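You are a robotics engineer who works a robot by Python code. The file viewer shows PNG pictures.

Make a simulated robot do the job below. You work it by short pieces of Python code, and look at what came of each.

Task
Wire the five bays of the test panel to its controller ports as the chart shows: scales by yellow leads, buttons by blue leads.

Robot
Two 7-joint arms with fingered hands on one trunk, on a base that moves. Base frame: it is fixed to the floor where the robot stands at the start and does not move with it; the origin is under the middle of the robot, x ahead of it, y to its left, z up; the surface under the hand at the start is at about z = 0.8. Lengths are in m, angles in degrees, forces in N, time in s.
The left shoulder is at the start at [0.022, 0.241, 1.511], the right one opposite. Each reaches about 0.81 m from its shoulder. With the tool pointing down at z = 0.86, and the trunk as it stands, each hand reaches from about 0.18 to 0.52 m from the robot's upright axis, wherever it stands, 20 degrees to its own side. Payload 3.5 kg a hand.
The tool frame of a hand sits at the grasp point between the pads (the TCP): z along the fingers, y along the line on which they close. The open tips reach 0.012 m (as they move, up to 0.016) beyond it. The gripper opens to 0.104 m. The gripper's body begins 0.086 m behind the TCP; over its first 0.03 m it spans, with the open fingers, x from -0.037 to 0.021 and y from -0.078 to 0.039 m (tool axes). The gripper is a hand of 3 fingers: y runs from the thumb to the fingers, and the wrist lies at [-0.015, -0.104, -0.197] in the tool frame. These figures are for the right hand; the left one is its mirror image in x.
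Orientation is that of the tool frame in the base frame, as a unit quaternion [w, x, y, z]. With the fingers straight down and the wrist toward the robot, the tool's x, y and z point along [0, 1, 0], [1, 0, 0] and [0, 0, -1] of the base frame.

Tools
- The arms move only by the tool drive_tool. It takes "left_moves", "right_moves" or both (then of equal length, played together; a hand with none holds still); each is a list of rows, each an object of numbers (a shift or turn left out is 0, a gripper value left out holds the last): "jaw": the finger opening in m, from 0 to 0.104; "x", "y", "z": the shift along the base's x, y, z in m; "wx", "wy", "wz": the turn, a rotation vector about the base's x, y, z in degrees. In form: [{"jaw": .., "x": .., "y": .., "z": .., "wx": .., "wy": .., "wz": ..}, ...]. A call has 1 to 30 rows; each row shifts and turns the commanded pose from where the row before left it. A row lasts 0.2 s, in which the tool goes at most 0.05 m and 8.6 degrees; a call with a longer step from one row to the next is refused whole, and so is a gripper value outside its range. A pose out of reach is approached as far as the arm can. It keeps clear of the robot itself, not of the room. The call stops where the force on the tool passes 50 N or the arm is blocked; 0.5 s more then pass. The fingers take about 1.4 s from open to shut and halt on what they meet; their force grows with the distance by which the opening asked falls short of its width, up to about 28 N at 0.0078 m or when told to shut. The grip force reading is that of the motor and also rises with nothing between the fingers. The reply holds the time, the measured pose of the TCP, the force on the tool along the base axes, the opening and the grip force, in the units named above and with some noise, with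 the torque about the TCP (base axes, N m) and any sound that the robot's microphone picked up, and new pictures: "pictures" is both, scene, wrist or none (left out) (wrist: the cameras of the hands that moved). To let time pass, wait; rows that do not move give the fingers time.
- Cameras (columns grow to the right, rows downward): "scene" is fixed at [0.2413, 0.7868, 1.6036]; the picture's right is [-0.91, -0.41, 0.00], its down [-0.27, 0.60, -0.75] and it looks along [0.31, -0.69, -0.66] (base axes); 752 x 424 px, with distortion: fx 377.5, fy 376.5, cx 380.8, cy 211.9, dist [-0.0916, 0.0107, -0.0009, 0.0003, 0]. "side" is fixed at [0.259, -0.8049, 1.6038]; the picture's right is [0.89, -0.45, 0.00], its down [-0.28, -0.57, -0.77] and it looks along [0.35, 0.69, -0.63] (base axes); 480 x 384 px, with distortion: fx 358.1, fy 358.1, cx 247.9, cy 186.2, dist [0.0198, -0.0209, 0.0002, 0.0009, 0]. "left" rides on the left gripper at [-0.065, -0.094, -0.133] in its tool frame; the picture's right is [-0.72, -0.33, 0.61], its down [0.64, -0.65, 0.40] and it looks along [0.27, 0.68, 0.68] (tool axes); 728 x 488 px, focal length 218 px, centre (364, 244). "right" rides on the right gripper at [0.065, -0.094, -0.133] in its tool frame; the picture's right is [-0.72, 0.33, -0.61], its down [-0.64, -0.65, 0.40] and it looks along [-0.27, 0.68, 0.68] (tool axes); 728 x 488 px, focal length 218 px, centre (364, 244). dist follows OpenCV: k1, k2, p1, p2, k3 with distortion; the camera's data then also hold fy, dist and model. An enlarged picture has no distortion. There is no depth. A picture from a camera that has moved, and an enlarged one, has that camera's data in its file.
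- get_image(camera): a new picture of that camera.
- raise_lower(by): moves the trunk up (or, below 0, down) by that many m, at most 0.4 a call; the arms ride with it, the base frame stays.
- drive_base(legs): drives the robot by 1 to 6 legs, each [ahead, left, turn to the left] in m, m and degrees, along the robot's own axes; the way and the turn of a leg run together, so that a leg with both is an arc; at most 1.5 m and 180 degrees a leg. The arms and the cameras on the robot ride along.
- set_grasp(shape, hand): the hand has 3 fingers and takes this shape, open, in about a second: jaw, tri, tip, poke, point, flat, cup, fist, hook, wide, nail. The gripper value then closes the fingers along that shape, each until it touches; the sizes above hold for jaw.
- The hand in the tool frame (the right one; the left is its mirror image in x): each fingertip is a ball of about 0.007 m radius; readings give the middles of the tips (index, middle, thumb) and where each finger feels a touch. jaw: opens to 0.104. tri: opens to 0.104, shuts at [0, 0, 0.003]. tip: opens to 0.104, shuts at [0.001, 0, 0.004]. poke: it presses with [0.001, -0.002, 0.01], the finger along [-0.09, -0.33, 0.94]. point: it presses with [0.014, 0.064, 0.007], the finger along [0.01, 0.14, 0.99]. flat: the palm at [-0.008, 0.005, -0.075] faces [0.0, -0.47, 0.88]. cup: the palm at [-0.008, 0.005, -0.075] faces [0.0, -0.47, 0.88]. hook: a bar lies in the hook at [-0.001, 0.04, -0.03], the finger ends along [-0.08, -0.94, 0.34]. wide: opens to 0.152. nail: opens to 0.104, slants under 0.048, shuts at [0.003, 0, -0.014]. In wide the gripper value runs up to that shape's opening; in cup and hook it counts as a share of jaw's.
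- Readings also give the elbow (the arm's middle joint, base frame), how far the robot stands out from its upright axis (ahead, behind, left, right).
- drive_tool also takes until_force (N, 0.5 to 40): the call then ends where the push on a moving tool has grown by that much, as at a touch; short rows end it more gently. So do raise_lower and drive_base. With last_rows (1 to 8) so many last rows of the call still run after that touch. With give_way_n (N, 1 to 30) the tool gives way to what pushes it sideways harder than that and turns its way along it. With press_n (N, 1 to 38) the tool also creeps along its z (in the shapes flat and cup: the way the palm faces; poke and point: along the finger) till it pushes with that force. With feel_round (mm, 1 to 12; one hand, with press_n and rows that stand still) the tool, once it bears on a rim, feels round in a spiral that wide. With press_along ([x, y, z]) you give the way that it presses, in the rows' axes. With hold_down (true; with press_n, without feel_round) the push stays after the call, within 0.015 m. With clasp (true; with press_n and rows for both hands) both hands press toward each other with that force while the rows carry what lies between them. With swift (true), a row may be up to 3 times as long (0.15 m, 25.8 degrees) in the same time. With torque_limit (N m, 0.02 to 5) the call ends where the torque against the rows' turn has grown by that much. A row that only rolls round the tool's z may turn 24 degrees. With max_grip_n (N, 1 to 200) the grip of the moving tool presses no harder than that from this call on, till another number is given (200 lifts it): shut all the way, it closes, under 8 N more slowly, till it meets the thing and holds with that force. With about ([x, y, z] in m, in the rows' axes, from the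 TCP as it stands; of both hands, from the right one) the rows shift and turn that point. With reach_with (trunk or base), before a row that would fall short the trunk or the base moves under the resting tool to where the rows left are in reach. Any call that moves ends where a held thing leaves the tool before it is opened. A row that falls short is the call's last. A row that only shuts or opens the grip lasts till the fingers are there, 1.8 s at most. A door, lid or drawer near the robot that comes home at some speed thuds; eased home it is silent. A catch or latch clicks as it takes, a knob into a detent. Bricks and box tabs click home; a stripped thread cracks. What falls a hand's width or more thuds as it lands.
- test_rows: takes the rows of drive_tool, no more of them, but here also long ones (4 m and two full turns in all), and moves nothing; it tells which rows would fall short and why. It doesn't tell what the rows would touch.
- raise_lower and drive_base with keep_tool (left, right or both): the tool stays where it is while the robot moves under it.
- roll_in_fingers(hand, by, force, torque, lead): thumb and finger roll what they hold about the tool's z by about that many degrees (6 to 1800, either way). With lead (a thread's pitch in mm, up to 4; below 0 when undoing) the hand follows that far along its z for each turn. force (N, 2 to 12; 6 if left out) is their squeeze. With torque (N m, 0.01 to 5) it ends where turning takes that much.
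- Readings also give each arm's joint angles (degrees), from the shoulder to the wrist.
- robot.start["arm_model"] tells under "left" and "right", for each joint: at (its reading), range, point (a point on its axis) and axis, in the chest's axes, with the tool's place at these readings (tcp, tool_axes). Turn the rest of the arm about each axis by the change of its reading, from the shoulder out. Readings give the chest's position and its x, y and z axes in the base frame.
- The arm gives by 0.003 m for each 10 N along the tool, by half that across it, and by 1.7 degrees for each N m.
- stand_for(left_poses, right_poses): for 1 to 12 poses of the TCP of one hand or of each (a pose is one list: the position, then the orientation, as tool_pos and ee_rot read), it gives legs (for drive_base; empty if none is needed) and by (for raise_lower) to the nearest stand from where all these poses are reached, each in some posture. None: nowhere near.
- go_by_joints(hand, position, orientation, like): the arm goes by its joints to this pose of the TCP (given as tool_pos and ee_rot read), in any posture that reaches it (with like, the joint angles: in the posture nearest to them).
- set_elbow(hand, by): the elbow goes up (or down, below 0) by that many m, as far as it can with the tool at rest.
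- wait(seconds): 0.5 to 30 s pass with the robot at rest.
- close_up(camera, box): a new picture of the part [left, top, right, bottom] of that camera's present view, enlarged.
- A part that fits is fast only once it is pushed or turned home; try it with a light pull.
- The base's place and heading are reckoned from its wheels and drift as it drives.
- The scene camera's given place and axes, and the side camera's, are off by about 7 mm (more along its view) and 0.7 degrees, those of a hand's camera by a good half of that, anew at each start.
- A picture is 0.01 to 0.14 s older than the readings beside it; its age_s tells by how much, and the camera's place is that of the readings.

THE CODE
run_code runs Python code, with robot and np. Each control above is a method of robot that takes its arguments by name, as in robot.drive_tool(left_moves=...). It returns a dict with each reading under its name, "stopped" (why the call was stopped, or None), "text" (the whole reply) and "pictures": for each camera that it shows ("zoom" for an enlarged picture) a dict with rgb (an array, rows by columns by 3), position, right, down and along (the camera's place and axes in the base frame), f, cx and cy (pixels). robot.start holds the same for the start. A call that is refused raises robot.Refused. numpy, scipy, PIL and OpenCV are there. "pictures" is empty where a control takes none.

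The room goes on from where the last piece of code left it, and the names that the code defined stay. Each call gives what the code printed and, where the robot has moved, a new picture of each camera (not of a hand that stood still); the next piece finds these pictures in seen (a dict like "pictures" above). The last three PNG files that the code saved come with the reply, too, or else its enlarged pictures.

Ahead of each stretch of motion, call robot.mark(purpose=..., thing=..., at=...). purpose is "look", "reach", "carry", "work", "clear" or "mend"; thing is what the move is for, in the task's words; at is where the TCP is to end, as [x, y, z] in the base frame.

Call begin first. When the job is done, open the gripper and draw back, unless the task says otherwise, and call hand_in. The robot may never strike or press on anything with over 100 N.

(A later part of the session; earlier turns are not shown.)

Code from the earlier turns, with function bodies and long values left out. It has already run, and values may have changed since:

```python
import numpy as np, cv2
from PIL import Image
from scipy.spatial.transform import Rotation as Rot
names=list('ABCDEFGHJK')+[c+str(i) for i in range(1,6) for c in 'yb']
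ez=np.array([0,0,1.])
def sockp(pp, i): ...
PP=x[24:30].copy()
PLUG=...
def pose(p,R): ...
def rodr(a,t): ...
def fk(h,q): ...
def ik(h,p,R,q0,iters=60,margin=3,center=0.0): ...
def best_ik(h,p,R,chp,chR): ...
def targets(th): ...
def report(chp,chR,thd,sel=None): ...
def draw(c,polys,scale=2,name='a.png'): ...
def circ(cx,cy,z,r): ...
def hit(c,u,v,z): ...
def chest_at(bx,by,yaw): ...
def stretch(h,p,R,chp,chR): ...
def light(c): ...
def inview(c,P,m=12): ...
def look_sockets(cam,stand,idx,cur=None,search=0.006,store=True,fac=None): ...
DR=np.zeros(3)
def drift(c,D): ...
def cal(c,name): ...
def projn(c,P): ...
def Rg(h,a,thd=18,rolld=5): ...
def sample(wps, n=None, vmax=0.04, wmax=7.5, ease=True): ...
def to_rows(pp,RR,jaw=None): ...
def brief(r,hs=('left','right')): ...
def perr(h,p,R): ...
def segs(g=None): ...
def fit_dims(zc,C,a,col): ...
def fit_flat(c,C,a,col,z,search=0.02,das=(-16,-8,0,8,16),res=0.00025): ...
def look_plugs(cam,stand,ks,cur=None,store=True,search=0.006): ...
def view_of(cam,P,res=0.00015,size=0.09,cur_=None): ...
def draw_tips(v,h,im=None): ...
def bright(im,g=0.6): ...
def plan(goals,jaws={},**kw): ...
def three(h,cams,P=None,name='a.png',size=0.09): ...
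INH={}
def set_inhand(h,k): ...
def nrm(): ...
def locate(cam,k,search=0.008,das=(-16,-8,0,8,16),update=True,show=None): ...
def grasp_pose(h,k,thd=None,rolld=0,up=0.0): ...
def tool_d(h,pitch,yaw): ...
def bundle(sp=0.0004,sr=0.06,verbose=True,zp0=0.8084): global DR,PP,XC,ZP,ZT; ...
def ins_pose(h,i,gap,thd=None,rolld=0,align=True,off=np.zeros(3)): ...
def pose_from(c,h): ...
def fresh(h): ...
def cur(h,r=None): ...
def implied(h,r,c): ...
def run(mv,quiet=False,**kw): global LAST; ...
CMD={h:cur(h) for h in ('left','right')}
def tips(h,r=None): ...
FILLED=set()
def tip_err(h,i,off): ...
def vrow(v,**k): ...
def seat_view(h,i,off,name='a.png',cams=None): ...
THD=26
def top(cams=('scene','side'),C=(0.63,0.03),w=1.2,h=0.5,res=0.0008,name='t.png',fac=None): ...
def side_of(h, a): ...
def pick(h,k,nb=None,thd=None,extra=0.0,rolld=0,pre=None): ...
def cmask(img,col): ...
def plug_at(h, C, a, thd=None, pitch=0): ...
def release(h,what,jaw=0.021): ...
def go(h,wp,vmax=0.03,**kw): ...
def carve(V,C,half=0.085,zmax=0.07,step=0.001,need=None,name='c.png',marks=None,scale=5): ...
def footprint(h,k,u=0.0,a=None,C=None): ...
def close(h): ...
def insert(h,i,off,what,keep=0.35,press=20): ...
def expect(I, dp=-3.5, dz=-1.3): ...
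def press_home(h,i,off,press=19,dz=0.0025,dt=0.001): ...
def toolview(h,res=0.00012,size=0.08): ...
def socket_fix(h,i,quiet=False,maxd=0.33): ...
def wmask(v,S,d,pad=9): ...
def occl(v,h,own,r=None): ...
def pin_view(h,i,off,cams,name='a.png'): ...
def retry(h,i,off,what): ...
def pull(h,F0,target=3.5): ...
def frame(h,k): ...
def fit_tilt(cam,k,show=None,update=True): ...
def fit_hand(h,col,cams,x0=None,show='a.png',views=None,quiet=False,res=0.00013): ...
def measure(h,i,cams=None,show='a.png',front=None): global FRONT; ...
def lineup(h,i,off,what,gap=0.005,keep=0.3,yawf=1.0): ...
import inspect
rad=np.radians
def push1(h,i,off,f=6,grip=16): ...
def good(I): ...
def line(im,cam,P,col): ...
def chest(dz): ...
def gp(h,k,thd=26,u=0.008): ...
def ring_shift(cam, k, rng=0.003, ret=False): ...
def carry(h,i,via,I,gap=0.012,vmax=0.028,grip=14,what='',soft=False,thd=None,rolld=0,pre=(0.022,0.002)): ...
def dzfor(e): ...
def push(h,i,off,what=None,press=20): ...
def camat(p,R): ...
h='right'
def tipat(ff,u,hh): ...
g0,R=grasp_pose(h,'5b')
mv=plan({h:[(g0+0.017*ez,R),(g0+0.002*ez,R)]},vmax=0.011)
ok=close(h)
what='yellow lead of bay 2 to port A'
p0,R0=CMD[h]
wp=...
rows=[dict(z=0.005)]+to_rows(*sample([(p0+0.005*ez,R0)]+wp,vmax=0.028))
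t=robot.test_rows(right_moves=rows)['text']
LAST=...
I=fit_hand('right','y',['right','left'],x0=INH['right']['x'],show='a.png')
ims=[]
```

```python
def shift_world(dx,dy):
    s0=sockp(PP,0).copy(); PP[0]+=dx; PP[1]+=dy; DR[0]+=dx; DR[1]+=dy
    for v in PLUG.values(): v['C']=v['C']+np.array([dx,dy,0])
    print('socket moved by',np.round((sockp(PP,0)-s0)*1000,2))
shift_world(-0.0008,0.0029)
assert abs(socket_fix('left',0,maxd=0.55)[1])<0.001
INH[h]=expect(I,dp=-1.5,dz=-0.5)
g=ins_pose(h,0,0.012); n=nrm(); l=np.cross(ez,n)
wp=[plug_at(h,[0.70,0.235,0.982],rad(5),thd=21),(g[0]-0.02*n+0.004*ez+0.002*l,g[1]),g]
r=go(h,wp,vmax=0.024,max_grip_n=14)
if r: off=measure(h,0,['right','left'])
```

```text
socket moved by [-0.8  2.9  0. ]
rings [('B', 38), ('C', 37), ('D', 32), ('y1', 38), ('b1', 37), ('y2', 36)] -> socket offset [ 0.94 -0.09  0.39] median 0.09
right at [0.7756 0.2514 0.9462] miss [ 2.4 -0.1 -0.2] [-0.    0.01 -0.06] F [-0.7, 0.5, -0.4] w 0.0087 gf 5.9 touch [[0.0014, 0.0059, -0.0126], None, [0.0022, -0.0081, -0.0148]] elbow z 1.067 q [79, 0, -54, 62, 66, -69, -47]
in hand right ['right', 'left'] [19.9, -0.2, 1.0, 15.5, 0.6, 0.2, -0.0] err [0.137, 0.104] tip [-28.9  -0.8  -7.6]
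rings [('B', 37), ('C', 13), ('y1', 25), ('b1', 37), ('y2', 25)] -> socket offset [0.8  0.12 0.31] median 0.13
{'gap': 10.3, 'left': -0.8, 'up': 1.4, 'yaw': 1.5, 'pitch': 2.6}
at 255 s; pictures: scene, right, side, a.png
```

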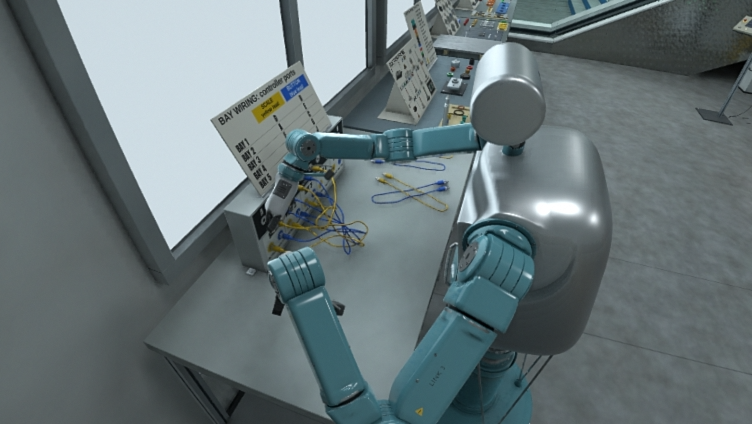

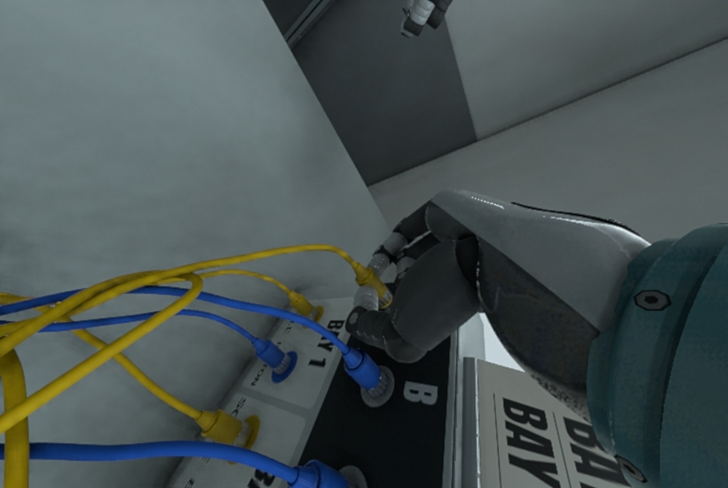

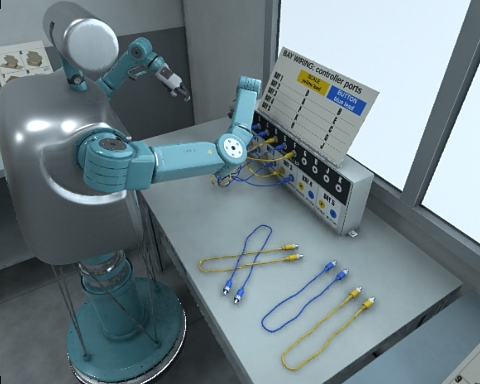

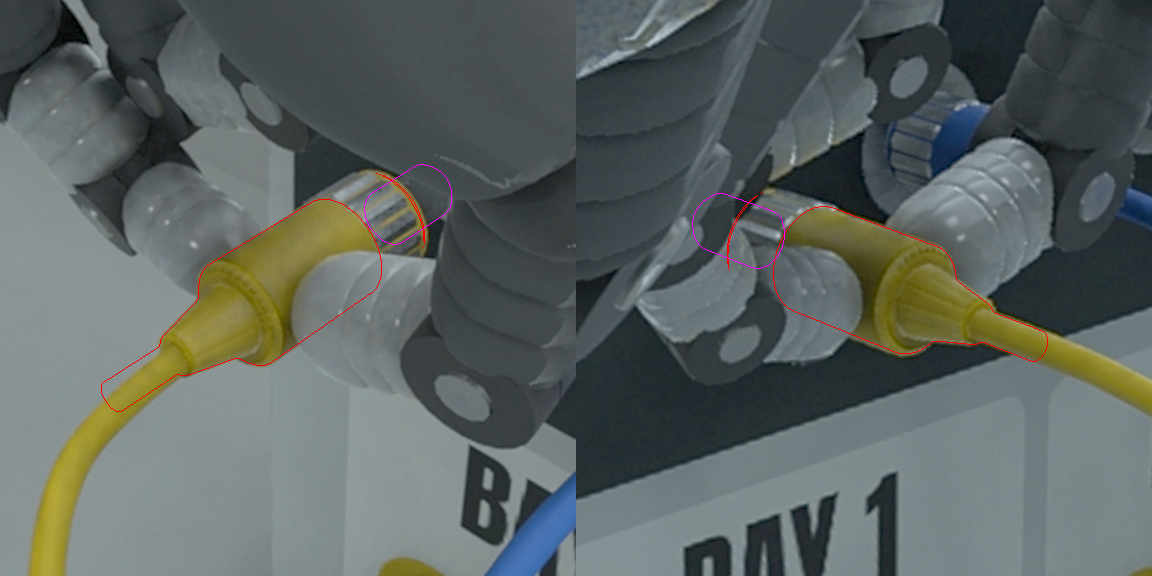

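```python
ok=push(h,0,off,what); print(ok,FILLED)
seat_view(h,0,off,name='b.png',cams=['right','left','scene'])
```

```text
right at [0.7925 0.2557 0.9445] miss [-5.3  1.6 -0.2] [-0.06 -0.18  0.02] F [-2.8, -1.0, -0.3] w 0.0084 gf 15.9 touch [[0.0021, 0.0066, -0.0124], None, [0.0031, -0.0077, -0.0148]] elbow z 1.0864 q [83, -1, -59, 54, 72, -66, -50]
  > stopped in row 9 (right hand): the force on the tool changed by as much as was asked; the commanded pose now lies on the row's line, as far along as the tool got
{'gap': -6.8, 'left': 2.0, 'up': -0.2, 'yaw': 1.5, 'pitch': 2.7}
right at [0.8013 0.2555 0.9463] miss [ 8.8  0.2 -0.9] [-0.16  0.48  0.17] F [-11.74, -2.6, -2.29] w 0.0083 gf 23.4 touch [[0.0026, 0.0053, -0.012], None, [0.0041, -0.0077, -0.0151]] elbow z 1.0923 q [84, -3, -58, 48, 73, -66, -54]
  > heard: snap
[-16.8, -3.2, -4.2] [0.03, -0.19, 0.0] {'gap': np.float64(-15.7), 'left': np.float64(1.3), 'up': np.float64(1.3), 'yaw': np.float64(1.7), 'pitch': np.float64(2.2)}
pull 4.3 w 0.008
True {0, 1, 2, 3, 4, 5, 10, 11, 12, 13, 14, 15}
at 260 s; pictures: scene, right, side, b.png
```

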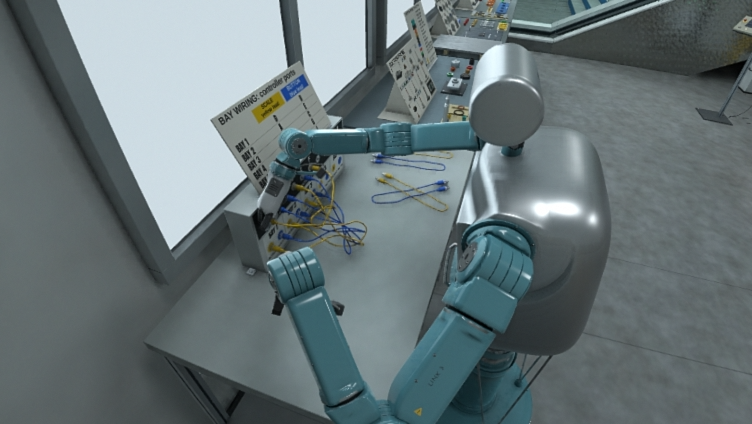

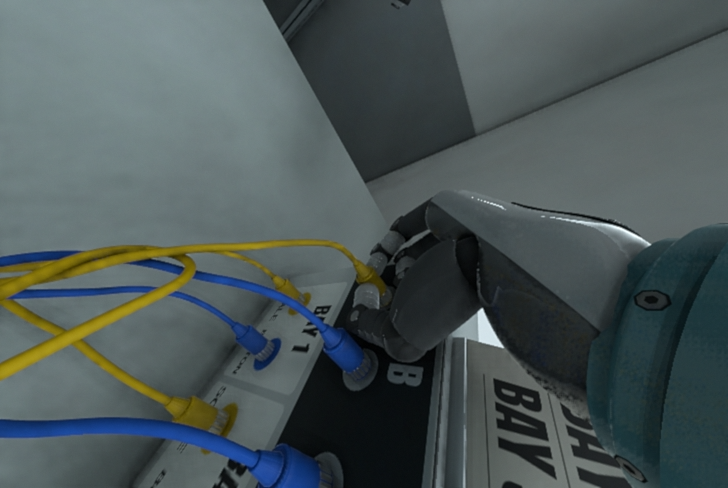

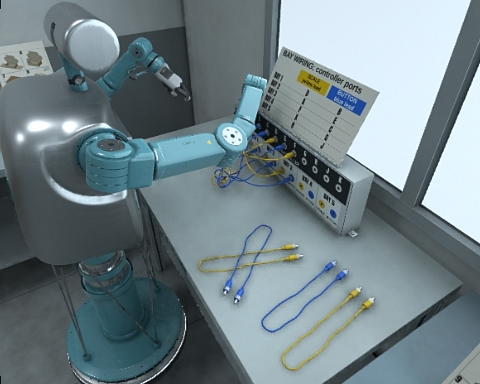

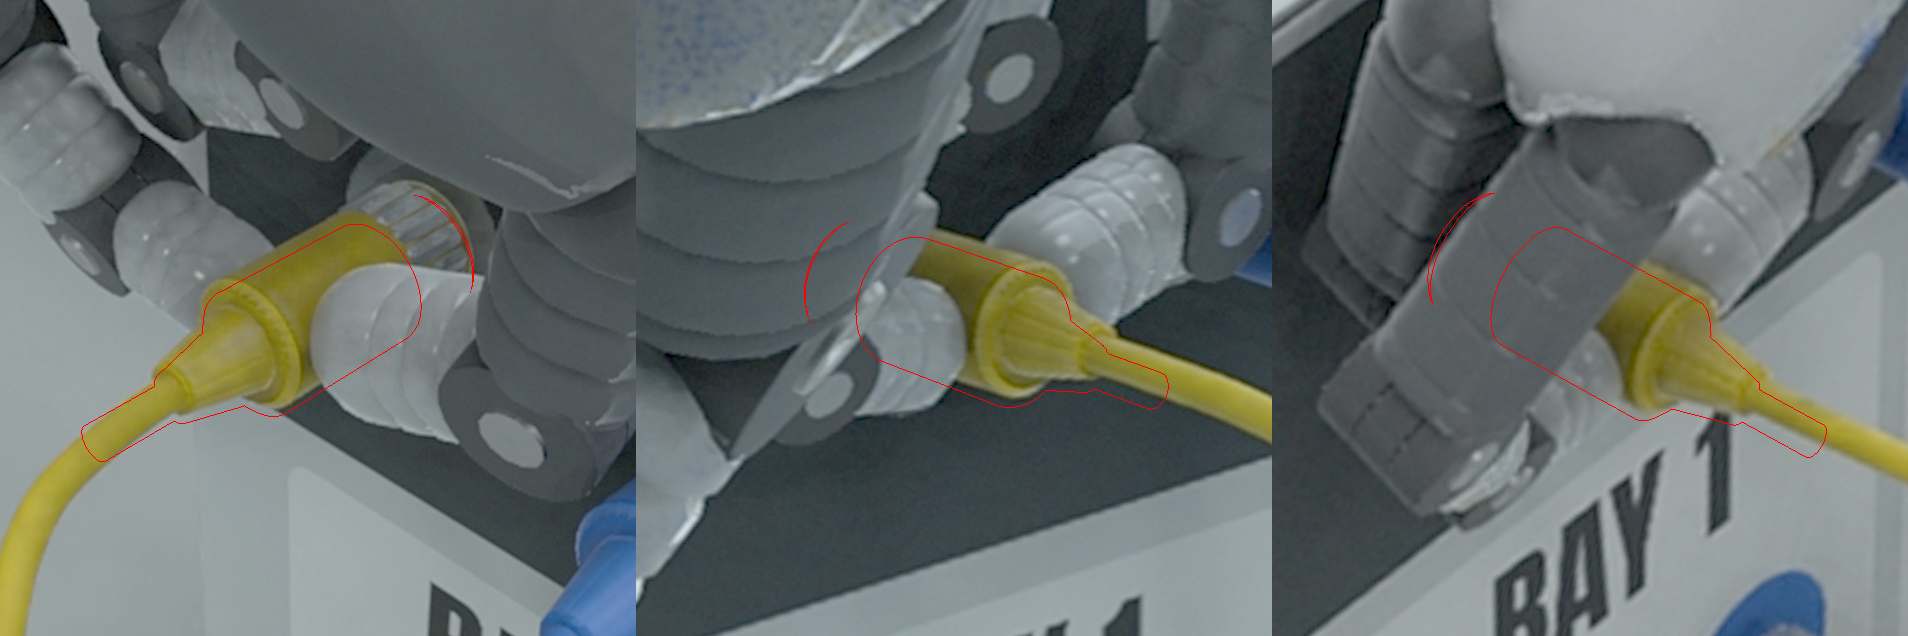

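```python
top(C=(0.62,-0.27),w=0.6,h=0.5,res=0.0006)
FRONT=-0.001
for k in ['7a','7b','8a','8b','9a','9b','10a','10b']:
    f,im=locate('side',k,search=0.005,das=(-5,0,5))
def quat(R):
    q=Rot.from_matrix(R).as_quat(); return [q[3],q[0],q[1],q[2]]
def pl(pr): return [float(x) for x in list(pr[0])+quat(pr[1])]
def sk(hh,ii,thd): return plug_at(hh,sockp(PP,ii)-0.016*nrm(),PP[3],thd=thd)
Rp={'8a':gp('right','8a'),'8b':gp('right','8b',u=0),'7b':gp('right','7b'),'9b':gp('right','9b'),'10b':gp('right','10b'),'y4':sk('right',16,19),'b5':sk('right',19,19),'G':sk('right',6,16),'J':sk('right',8,16)}
Lp={'7a':gp('left','7a',u=0),'K':sk('left',9,17)}
print(robot.stand_for(left_poses=[pl(v) for v in Lp.values()],right_poses=[pl(v) for v in Rp.values()]))
print(robot.stand_for(right_poses=[pl(Rp[k]) for k in ('8a','8b','7b','y4','G')],left_poses=[pl(Lp['7a'])]))
print(robot.stand_for(right_poses=[pl(v) for v in Rp.values()]))
```

```text
7a side C [ 0.6909 -0.2288  0.8084] moved [-0.1 -0.1] a -13.5 err 0.05
7b side C [ 0.6815 -0.2664  0.8084] moved [-0.1 -0.1] a -12.7 err 0.06
8a side C [ 0.4718 -0.2729  0.8084] moved [-0.1  0.3] a -135.2 err 0.11
8b side C [ 0.4868 -0.3097  0.8084] moved [-0.  -0.1] a -139.3 err 0.11
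9a side C [ 0.7561 -0.3361  0.8084] moved [ 0.1 -0.1] a 13.7 err 0.11
9b side C [ 0.7655 -0.3751  0.8084] moved [0.1 0.1] a 13.8 err 0.1
10a side C [ 0.7597 -0.4354  0.8084] moved [0.1 0.1] a 12.8 err 0.06
10b side C [ 0.7685 -0.4746  0.8084] moved [0.1 0. ] a 12.6 err 0.06
{'stopped': None, 'text': 'legs: None\nby: None', 'legs': None, 'by': None, 'pictures': {}}
{'stopped': None, 'text': 'legs: [[0.0, -0.375, 0.0], [0.0, 0.0, 15.0]]\nby: 0.0', 'legs': [[0.0, -0.375, 0.0], [0.0, 0.0, 15.0]], 'by': 0.0, 'pictures': {}}
{'stopped': None, 'text': 'legs: [[0.0, -0.375, 0.0], [0.0, 0.0, 30.0]]\nby: 0.0', 'legs': [[0.0, -0.375, 0.0], [0.0, 0.0, 30.0]], 'by': 0.0, 'pictures': {}}
at 260 s; pictures: scene, side, t.png
```

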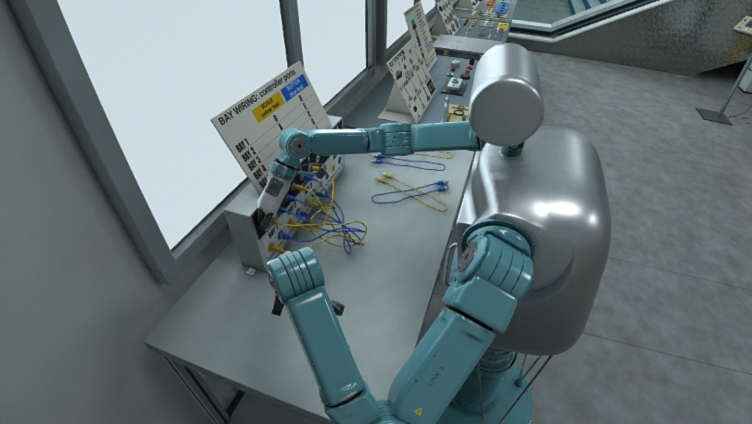

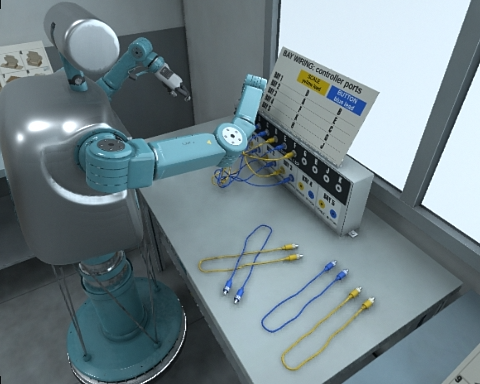

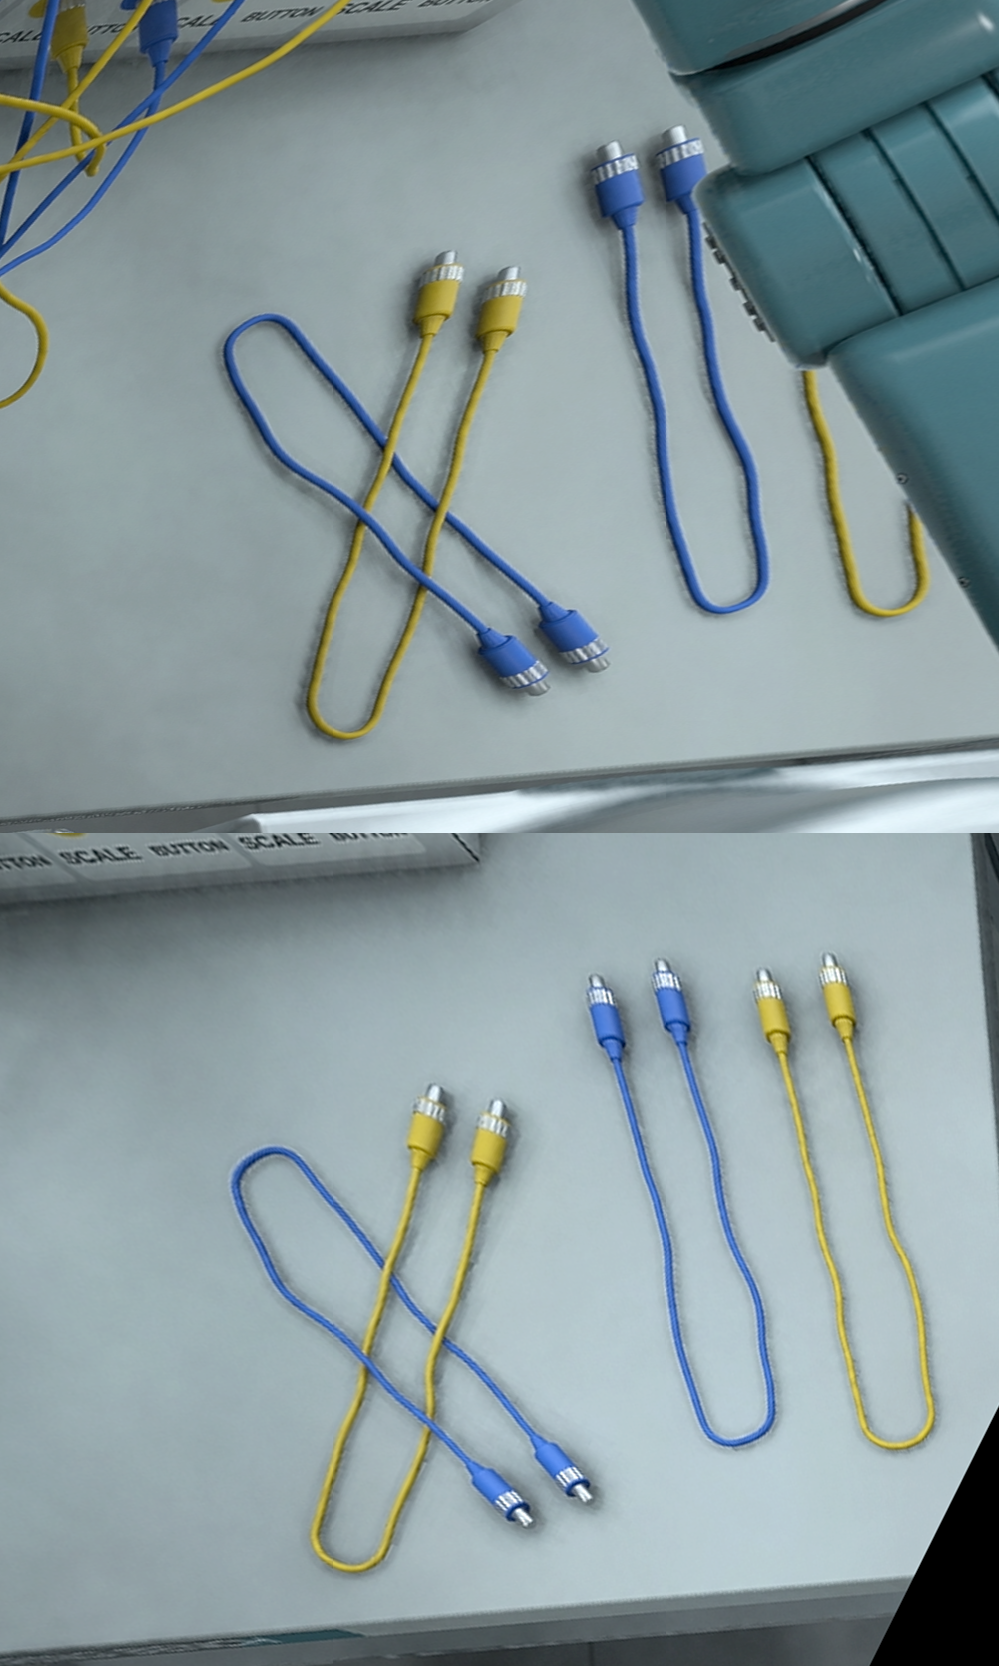

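```python
def chest_at(bx,by,yaw,tz):
    fw=np.interp(-tz,[0,0.15,0.3,0.35,0.4],[0.002,0.012,0.046,0.062,0.08]); pit=np.interp(-tz,[0,0.15,0.3,0.35,0.4],[0,1.5,7.2,9.7,12.3])
    Rz=Rot.from_euler('z',yaw,degrees=True).as_matrix()
    return np.array([bx,by,1.509+tz])+Rz@np.array([fw,0,0]),Rz@Rot.from_euler('y',pit,degrees=True).as_matrix()
cp0=np.array(LAST['chest position']); cR0=np.array(LAST['chest axes']).T; U_,_,V_=np.linalg.svd(cR0); cR0=U_@V_
print(cp0,LAST['robot x, y, heading'])
def emu(hh,seq,stand):
    cp,cR=chest_at(*stand); T=cR0@cR.T
    ps=[CMD[hh]]+[(cp0+T@(p-cp),T@R) for p,R in seq]; rows=[]
    for a,b in zip(ps[:-1],ps[1:]):
        w=np.degrees(Rot.from_matrix(b[1]@a[1].T).as_rotvec()); d=b[0]-a[0]; rows.append(dict(x=d[0],y=d[1],z=d[2],wx=w[0],wy=w[1],wz=w[2]))
    t=robot.test_rows(**{hh+'_moves':rows})['text'].split('\n')[0]
    return 'ok' if 'every row' in t else t[t.find('short:')+6:][:150]
hv=lambda hh,k,u=0.008:(gp(hh,k,u=u)[0]+0.05*ez,gp(hh,k,u=u)[1])
seq8a=[plug_at('right',[0.62,-0.2,0.97],rad(-20)),plug_at('right',[0.54,-0.27,0.92],rad(-80)),hv('right','8a'),gp('right','8a'),plug_at('right',[0.52,-0.27,0.9],rad(-90)),plug_at('right',[0.62,-0.18,0.9],rad(-20)),sk('right',17,19)]
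seq8b=seq8a[:2]+[hv('right','8b',0),gp('right','8b',u=0),plug_at('right',[0.52,-0.27,0.92],rad(-90)),plug_at('right',[0.62,-0.18,0.98],rad(-20)),sk('right',6,16)]
for st in [(0.18,0.118,5,-0.35),(0.18,0.118,5,-0.25),(0.185,0.03,5,-0.35),(0.185,0.03,5,-0.28),(0.195,-0.06,5,-0.35),(0.195,-0.06,5,-0.3),(0.195,-0.06,5,-0.25),(0.16,-0.06,5,-0.35),(0.16,-0.06,5,-0.3),(0.2,-0.15,5,-0.35),(0.2,-0.15,5,-0.28),(0.17,-0.15,5,-0.3),(0.21,-0.25,5,-0.3)]:
    print(st,'|',emu('right',seq8a,st),'|',emu('right',seq8b,st))
```

```text
[0.2412 0.1257 1.1586] [0.1801, 0.12, 5.1]
(0.18, 0.118, 5, -0.35) |  row 2, 3, 4, 5, 6 (row 2: joint 4 at its end (1 is at the shoulder); short by 0.07 m and 35.0 degrees; another posture of the arm reaches the last po |  row 2, 3, 4, 5, 6 (row 2: joint 4 at its end (1 is at the shoulder); short by 0.07 m and 35.0 degrees; another posture of the arm reaches the last po
(0.18, 0.118, 5, -0.25) | ok | ok
(0.185, 0.03, 5, -0.35) |  row 2, 3, 4, 5, 6 (row 2: joint 4 at its end (1 is at the shoulder); short by 0.115 m and 55.0 degrees; another posture of the arm reaches the last p |  row 2, 3, 4, 5, 6 (row 2: joint 4 at its end (1 is at the shoulder); short by 0.115 m and 55.0 degrees; another posture of the arm reaches the last p
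(0.185, 0.03, 5, -0.28) |  row 2, 3, 4, 5, 6 (row 2: joint 4 at its end (1 is at the shoulder); short by 0.077 m and 37.0 degrees; another posture of the arm reaches the last p |  row 2, 3, 4, 5, 6, 7 (row 2: joint 4 at its end (1 is at the shoulder); short by 0.077 m and 37.0 degrees; another posture of the arm reaches the las
(0.195, -0.06, 5, -0.35) |  row 1, 2, 3, 4, 5, 6 (row 1: joint 4 at its end (1 is at the shoulder); short by 0.011 m and 1.0 degrees; another posture of the arm reaches the last |  row 1, 2, 3, 4, 5, 6 (row 1: joint 4 at its end (1 is at the shoulder); short by 0.011 m and 1.0 degrees; another posture of the arm reaches the last
(0.195, -0.06, 5, -0.3) |  row 2, 3, 4, 5, 6 (row 2: joint 4 at its end (1 is at the shoulder); short by 0.11 m and 52.0 degrees; another posture of the arm reaches the last po |  row 2, 3, 4, 5, 6 (row 2: joint 4 at its end (1 is at the shoulder); short by 0.11 m and 52.0 degrees; another posture of the arm reaches the last po
(0.195, -0.06, 5, -0.25) |  row 2 (row 2: joint 4 at its end (1 is at the shoulder); short by 0.042 m and 20.0 degrees; another posture of the arm reaches the last pose; with re |  row 2, 6 (row 2: joint 4 at its end (1 is at the shoulder); short by 0.042 m and 20.0 degrees; another posture of the arm reaches the last pose; with
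(0.16, -0.06, 5, -0.35) |  row 2, 3, 4, 5, 6 (row 2: joint 4 at its end (1 is at the shoulder); short by 0.102 m and 49.0 degrees; another posture of the arm reaches the last p |  row 2, 3, 4, 5, 6 (row 2: joint 4 at its end (1 is at the shoulder); short by 0.102 m and 49.0 degrees; another posture of the arm reaches the last p
(0.16, -0.06, 5, -0.3) |  row 2, 3, 6 (row 2: joint 4 at its end (1 is at the shoulder); short by 0.066 m and 32.0 degrees; another posture of the arm reaches the last pose; w |  row 2, 3, 5, 6 (row 2: joint 4 at its end (1 is at the shoulder); short by 0.066 m and 32.0 degrees; another posture of the arm reaches the last pose
(0.2, -0.15, 5, -0.35) |  row 2, 3, 4, 5, 6 (row 2: joint 4 at its end (1 is at the shoulder); short by 0.114 m and 54.0 degrees; another posture of the arm reaches the last p |  row 2, 3, 5, 6, 7 (row 2: joint 4 at its end (1 is at the shoulder); short by 0.114 m and 54.0 degrees; another posture of the arm reaches the last p
(0.2, -0.15, 5, -0.28) |  row 3, 4, 5, 6 (row 3: the arm would meet the robot's body; short by 0.093 m and 50.0 degrees; another posture of the arm reaches the last pose; with |  row 5, 6 (row 5: the arm would meet the robot's body; short by 0.034 m and 13.0 degrees; another posture of the arm reaches the last pose; with reach
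(0.17, -0.15, 5, -0.3) | ok | ok
(0.21, -0.25, 5, -0.3) |  row 2, 3, 4, 5, 6 (row 2: the arm would meet the robot's body; short by 0.045 m and 22.0 degrees; the last pose is in reach with the trunk moved by - |  row 2, 3, 4, 5, 6, 7 (row 2: the arm would meet the robot's body; short by 0.045 m and 22.0 degrees; the last pose is in reach with the trunk moved b
at 260 s; pictures: scene, side
```

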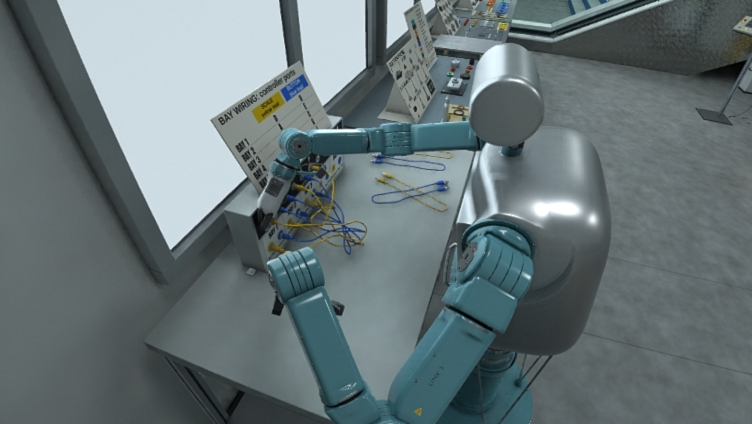

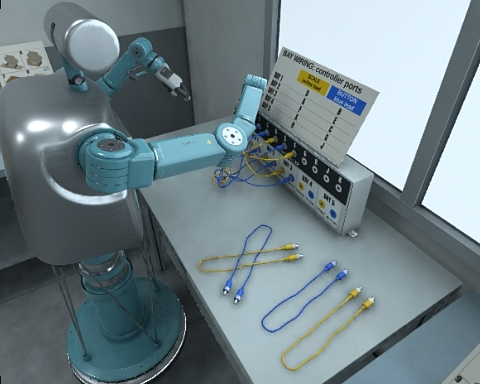

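```python
pa=lambda hh,C,a,thd=None:plug_at(hh,C,rad(a),thd)
inn=[pa('right',[0.70,-0.15,0.97],-10),pa('right',[0.64,-0.24,0.89],-90),pa('right',[0.54,-0.27,0.865],-133)]
outt=[pa('right',[0.55,-0.25,0.865],-128),pa('right',[0.65,-0.2,0.885],-70),pa('right',[0.71,-0.13,0.88],-10)]
S={'8a':('right',inn+[hv('right','8a'),gp('right','8a')]+outt+[sk('right',17,19)]),
   '8b':('right',inn+[hv('right','8b',0),gp('right','8b',u=0)]+outt+[sk('right',6,16)]),
   '7b':('right',[inn[0],hv('right','7b'),gp('right','7b'),sk('right',16,19)]),
   '10b':('right',[inn[0],hv('right','9b'),gp('right','9b'),sk('right',19,19),hv('right','10b'),gp('right','10b'),sk('right',18,19),sk('right',7,16),sk('right',9,16)]),
   '7aL':('left',[pa('left',[0.66,0.0,0.97],0),hv('left','7a',0),gp('left','7a',u=0),pa('left',[0.56,0.0,0.86],0)]),
   'KL':('left',[pa('left',[0.66,0.0,0.97],0),sk('left',9,17)])}
for st in [(0.195,-0.06,5,-0.3),(0.195,-0.06,5,-0.35),(0.2,-0.12,5,-0.3),(0.2,-0.15,5,-0.35),(0.2,-0.15,5,-0.3),(0.18,-0.15,5,-0.35),(0.18,-0.15,5,-0.3),(0.2,-0.18,5,-0.3),(0.185,-0.18,5,-0.3),(0.19,-0.18,5,-0.35)]:
    print(st,{k:emu(v[0],v[1],st)[:75] for k,v in S.items()})
```

```text
(0.195, -0.06, 5, -0.3) {'8a': 'ok', '8b': 'ok', '7b': 'ok', '10b': ' row 6 (row 6: the arm is stretched; short by 0.004 m and 0.0 degrees; anot', '7aL': 'ok', 'KL': ' row 2 (row 2: the arm would meet the other arm; short by 0.166 m and 6.0 d'}
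(0.195, -0.06, 5, -0.35) {'8a': ' row 9 (row 9: joint 3 at its end (1 is at the shoulder); short by 0.066 m ', '8b': 'ok', '7b': 'ok', '10b': 'ok', '7aL': 'ok', 'KL': ' row 2 (row 2: the arm would meet the other arm; short by 0.148 m and 5.0 d'}
(0.2, -0.12, 5, -0.3) {'8a': 'ok', '8b': 'ok', '7b': 'ok', '10b': 'ok', '7aL': 'ok', 'KL': ' row 2 (row 2: the arm would meet the other arm; short by 0.107 m and 4.0 d'}
(0.2, -0.15, 5, -0.35) {'8a': " row 4, 5 (row 4: the arm would meet the robot's body; short by 0.006 m and", '8b': 'ok', '7b': 'ok', '10b': 'ok', '7aL': 'ok', 'KL': ' row 2 (row 2: the arm would meet the other arm; short by 0.106 m and 4.0 d'}
(0.2, -0.15, 5, -0.3) {'8a': 'ok', '8b': 'ok', '7b': 'ok', '10b': 'ok', '7aL': 'ok', 'KL': ' row 2 (row 2: the arm would meet the other arm; short by 0.111 m and 4.0 d'}
(0.18, -0.15, 5, -0.35) {'8a': 'ok', '8b': ' row 9 (row 9: joint 3 at its end (1 is at the shoulder); short by 0.097 m ', '7b': 'ok', '10b': 'ok', '7aL': 'ok', 'KL': ' row 2 (row 2: the arm would meet the other arm; short by 0.122 m and 4.0 d'}
(0.18, -0.15, 5, -0.3) {'8a': 'ok', '8b': 'ok', '7b': ' row 4 (row 4: the arm is stretched; short by 0.006 m and 0.0 degrees; the ', '10b': 'ok', '7aL': 'ok', 'KL': ' row 2 (row 2: the arm would meet the other arm; short by 0.139 m and 5.0 d'}
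(0.2, -0.18, 5, -0.3) {'8a': 'ok', '8b': 'ok', '7b': 'ok', '10b': 'ok', '7aL': 'ok', 'KL': ' row 2 (row 2: the arm would meet the other arm; short by 0.109 m and 4.0 d'}
(0.185, -0.18, 5, -0.3) {'8a': 'ok', '8b': 'ok', '7b': ' row 4 (row 4: the arm is stretched; short by 0.014 m and 1.0 degrees; the ', '10b': 'ok', '7aL': 'ok', 'KL': ' row 2 (row 2: the arm would meet the other arm; short by 0.127 m and 4.0 d'}
(0.19, -0.18, 5, -0.35) {'8a': 'ok', '8b': 'ok', '7b': 'ok', '10b': 'ok', '7aL': 'ok', 'KL': ' row 2 (row 2: the arm would meet the other arm; short by 0.092 m and 4.0 d'}
at 260 s; pictures: scene, side
```

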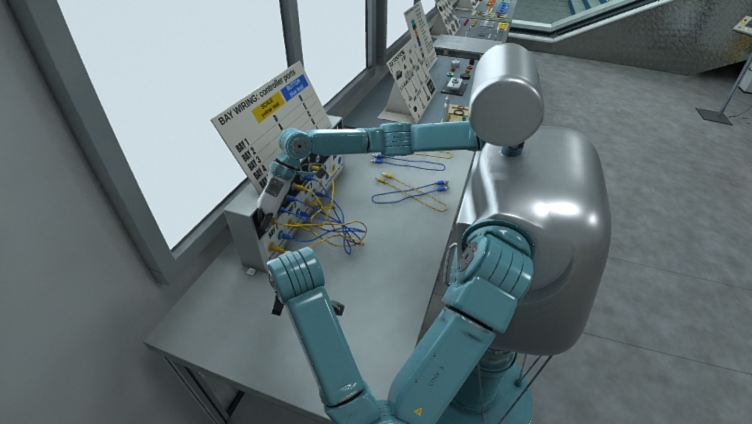

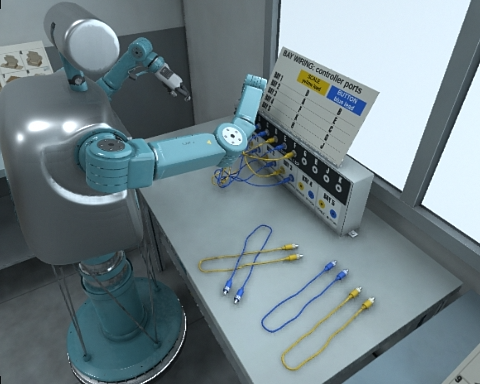

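```python
n=nrm(); l=np.cross(ez,n); p,R=CMD['right']
release('right',what,0.0175)
mv=plan({'right':[(p-0.005*n+0.016*ez+0.001*l,R),(p-0.04*n+0.035*ez+0.003*l,R)]},vmax=0.02); mv['right_moves'][-1]['jaw']=0.022
r=run(mv)
robot.mark(purpose='reach',thing='plug of a blue lead for bay 4 BUTTON',at=grasp_pose('right','8a')[0].tolist())
r=robot.raise_lower(by=0.05); print(r['stopped'],r['right_tool_pos'],r['left_tool_pos'],r['chest position'])
r=robot.drive_base(legs=[[0,-0.262,0]]); LAST=r; print(r['stopped'],r['robot x, y, heading'],r['chest position'],r['right_tool_pos'],r['left_tool_pos'])
for hh in ('left','right'): fresh(hh); CMD[hh]=cur(hh)
o1=socket_fix('right',5,maxd=0.4); o2=socket_fix('left',5,maxd=0.55)
ims=[]
for cam,k in (('right',7),('right',17),('left',6),('left',16)):
    s,im,nn=ring_shift(cam,k,rng=0.007); print(cam,names[k],np.round(s*1000,2),nn); ims.append(im)
Image.fromarray(np.hstack(ims)).save('c.png')
```

```text
right at [0.7545 0.257  0.9838] miss [-2.9  3.1  1.4] [ 0.17 -0.14 -0.06] F [-0.6, -0.5, 0.0] w 0.0224 gf 0.1 touch None elbow z 1.0925 q [85, 3, -61, 69, 72, -69, -38]
None [0.7579, 0.2548, 1.0326] [0.6128, 0.4541, 1.0471] [0.2248, 0.1231, 1.2074]
None [0.2029, -0.1374, 4.7] [0.2485, -0.137, 1.2077] [0.7798, -0.0069, 1.0337] [0.6367, 0.1922, 1.0493]
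rings [('B', 36), ('C', 13), ('E', 12), ('G', 48), ('H', 48), ('b2', 36), ('y3', 33), ('b3', 37), ('y4', 48), ('b4', 48), ('y5', 17)] -> socket offset [ 1.89 -0.85  1.76] median 0.1
rings [('G', 48), ('H', 48), ('y1', 38), ('b1', 33), ('y2', 33), ('b2', 34), ('y3', 25), ('b3', 34), ('y4', 40)] -> socket offset [ 1.81 -0.61  0.54] median 0.09
right H [ 0.73 -2.46] 72
right b4 [ 0.95 -2.56] 72
left G [-0.83 -0.92] 72
left y4 [-0.87 -1.43] 59
at 267 s; pictures: scene, right, left, side, c.png
```

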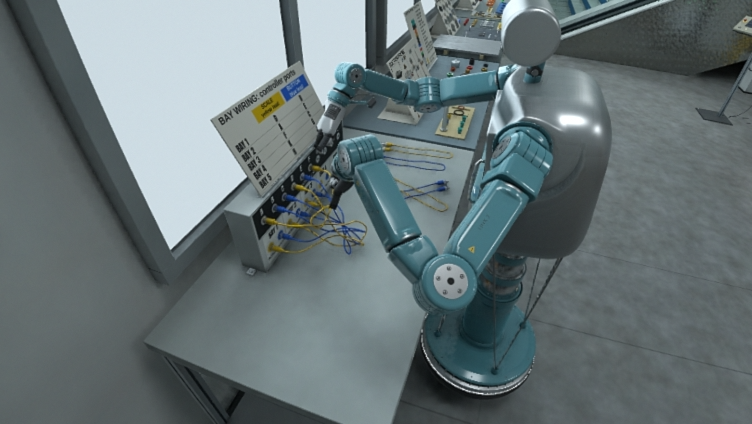

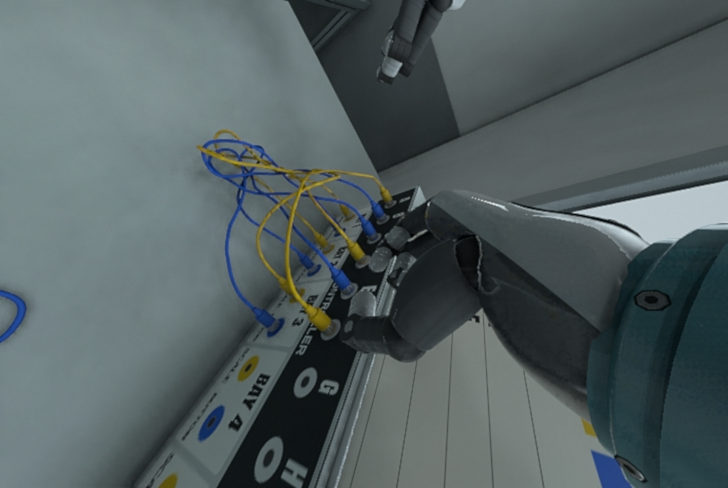

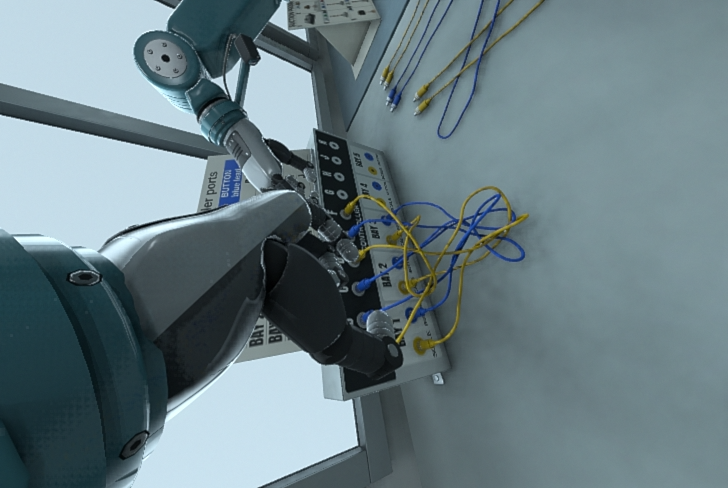

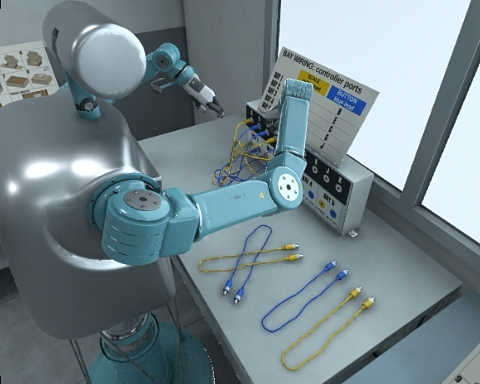

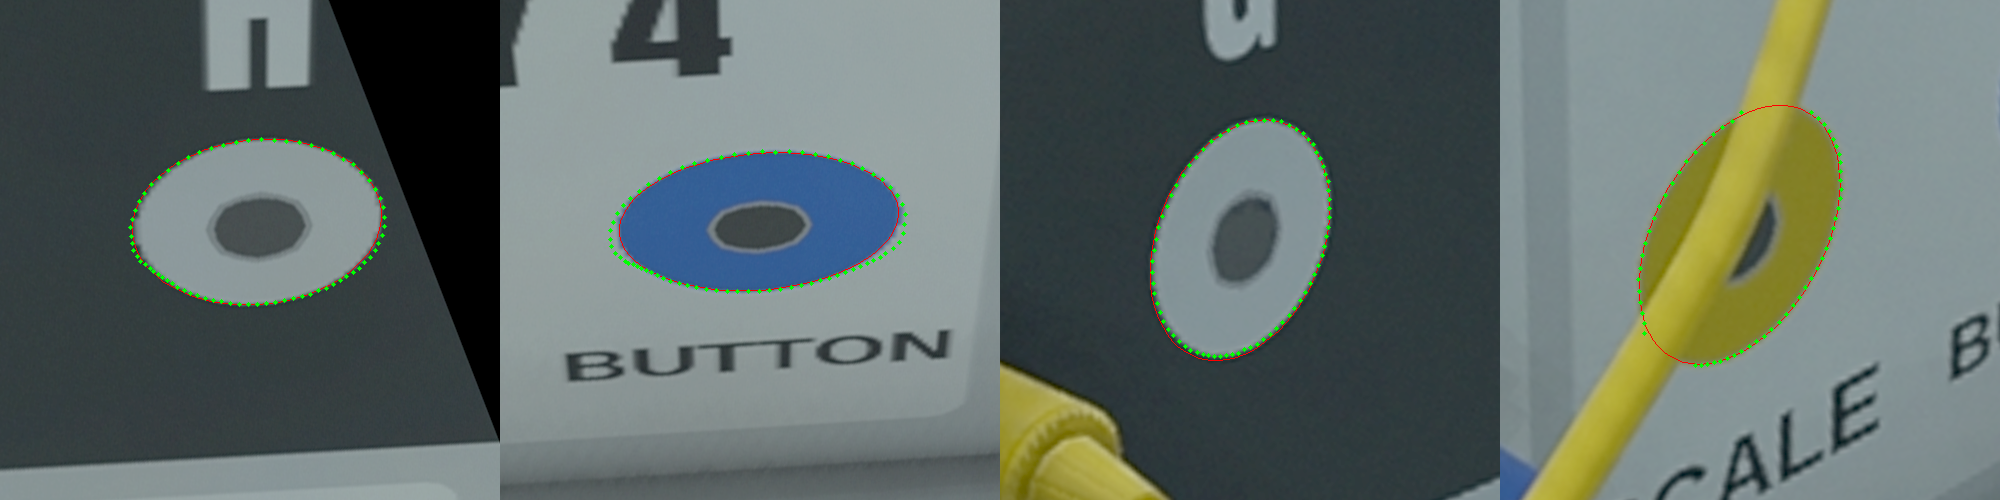

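```python
shift_world(0.0014,-0.0008)
def tr(hh,wps,vmax=0.045):
    ps=[CMD[hh]]+list(wps); rows=[]
    for a,b in zip(ps[:-1],ps[1:]):
        w=np.degrees(Rot.from_matrix(b[1]@a[1].T).as_rotvec()); d=b[0]-a[0]; rows.append(dict(x=d[0],y=d[1],z=d[2],wx=w[0],wy=w[1],wz=w[2]))
    return robot.test_rows(**{hh+'_moves':rows})['text'].split('\n')[0]
inn=[pa('right',[0.71,-0.13,0.99],-25),pa('right',[0.63,-0.235,0.91],-90),pa('right',[0.53,-0.27,0.87],-128),grasp_pose('right','8a',up=0.045)]
mv=plan({'right':inn},vmax=0.04); print(len(mv['right_moves']),robot.test_rows(**mv)['text'])
for outt in ([pa('right',[0.50,-0.25,0.86],-130),pa('right',[0.58,-0.16,0.885],-95),pa('right',[0.65,-0.115,0.89],-40),pa('right',[0.72,-0.115,0.875],-3)],
             [pa('right',[0.52,-0.25,0.86],-128),pa('right',[0.61,-0.18,0.885],-85),pa('right',[0.67,-0.13,0.885],-35),pa('right',[0.73,-0.115,0.875],-3)]):
    print(tr('right',inn+[gp('right','8a')]+outt+[sk('right',17,19)]))
```

```text
socket moved by [ 1.4 -0.8  0. ]
21 every row is in reach
right fingertips at the last pose, as now bent (base frame): [[0.49, -0.284, 0.852], [0.477, -0.264, 0.888], [0.464, -0.256, 0.854]]
every row is in reach
every row is in reach
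at 267 s; pictures: scene, side
```

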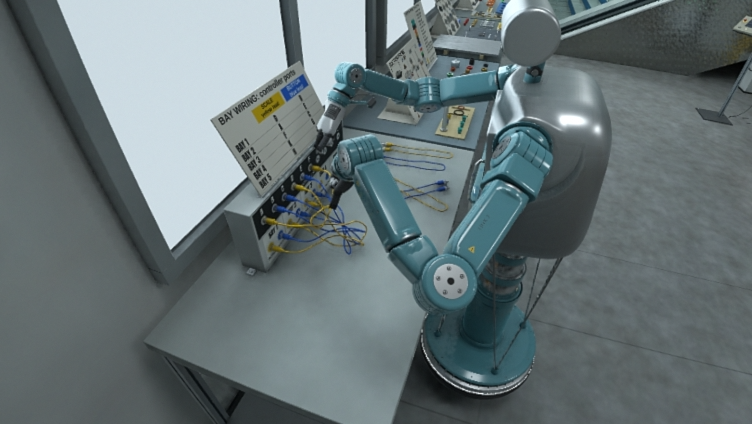

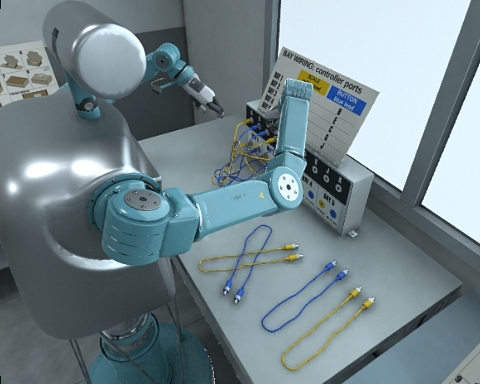

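```python
robot.mark(purpose='reach',thing='plug of a blue lead for bay 4 BUTTON',at=grasp_pose('right','8a')[0].tolist())
r=run(mv); print(r['right_elbow'])
FRONT=-0.001; ims=[]
for k in ['8a','8b']:
    f,im=locate('right',k,search=0.005,das=(-6,0,6)); ims.append(cv2.resize(im,(500,500)))
Image.fromarray(np.hstack(ims)).save('a.png')
```

```text
right at [ 0.4693 -0.2768  0.8415] miss [-1.6 -0.2  1. ] [ 0.18 -0.25  0.04] F [0.3, 1.0, 0.3] w 0.0225 gf 0.1 touch None elbow z 1.1392 q [87, 8, -122, 123, 78, -109, 164]
[0.5863, -0.3697, 1.1392]
8a right C [ 0.4731 -0.2745  0.8084] moved [-0.1 -0.7] a -136.3 err 0.08
8b right C [ 0.4881 -0.3108  0.8084] moved [-0.1 -0.3] a -139.8 err 0.08
at 273 s; pictures: scene, right, side, a.png
```

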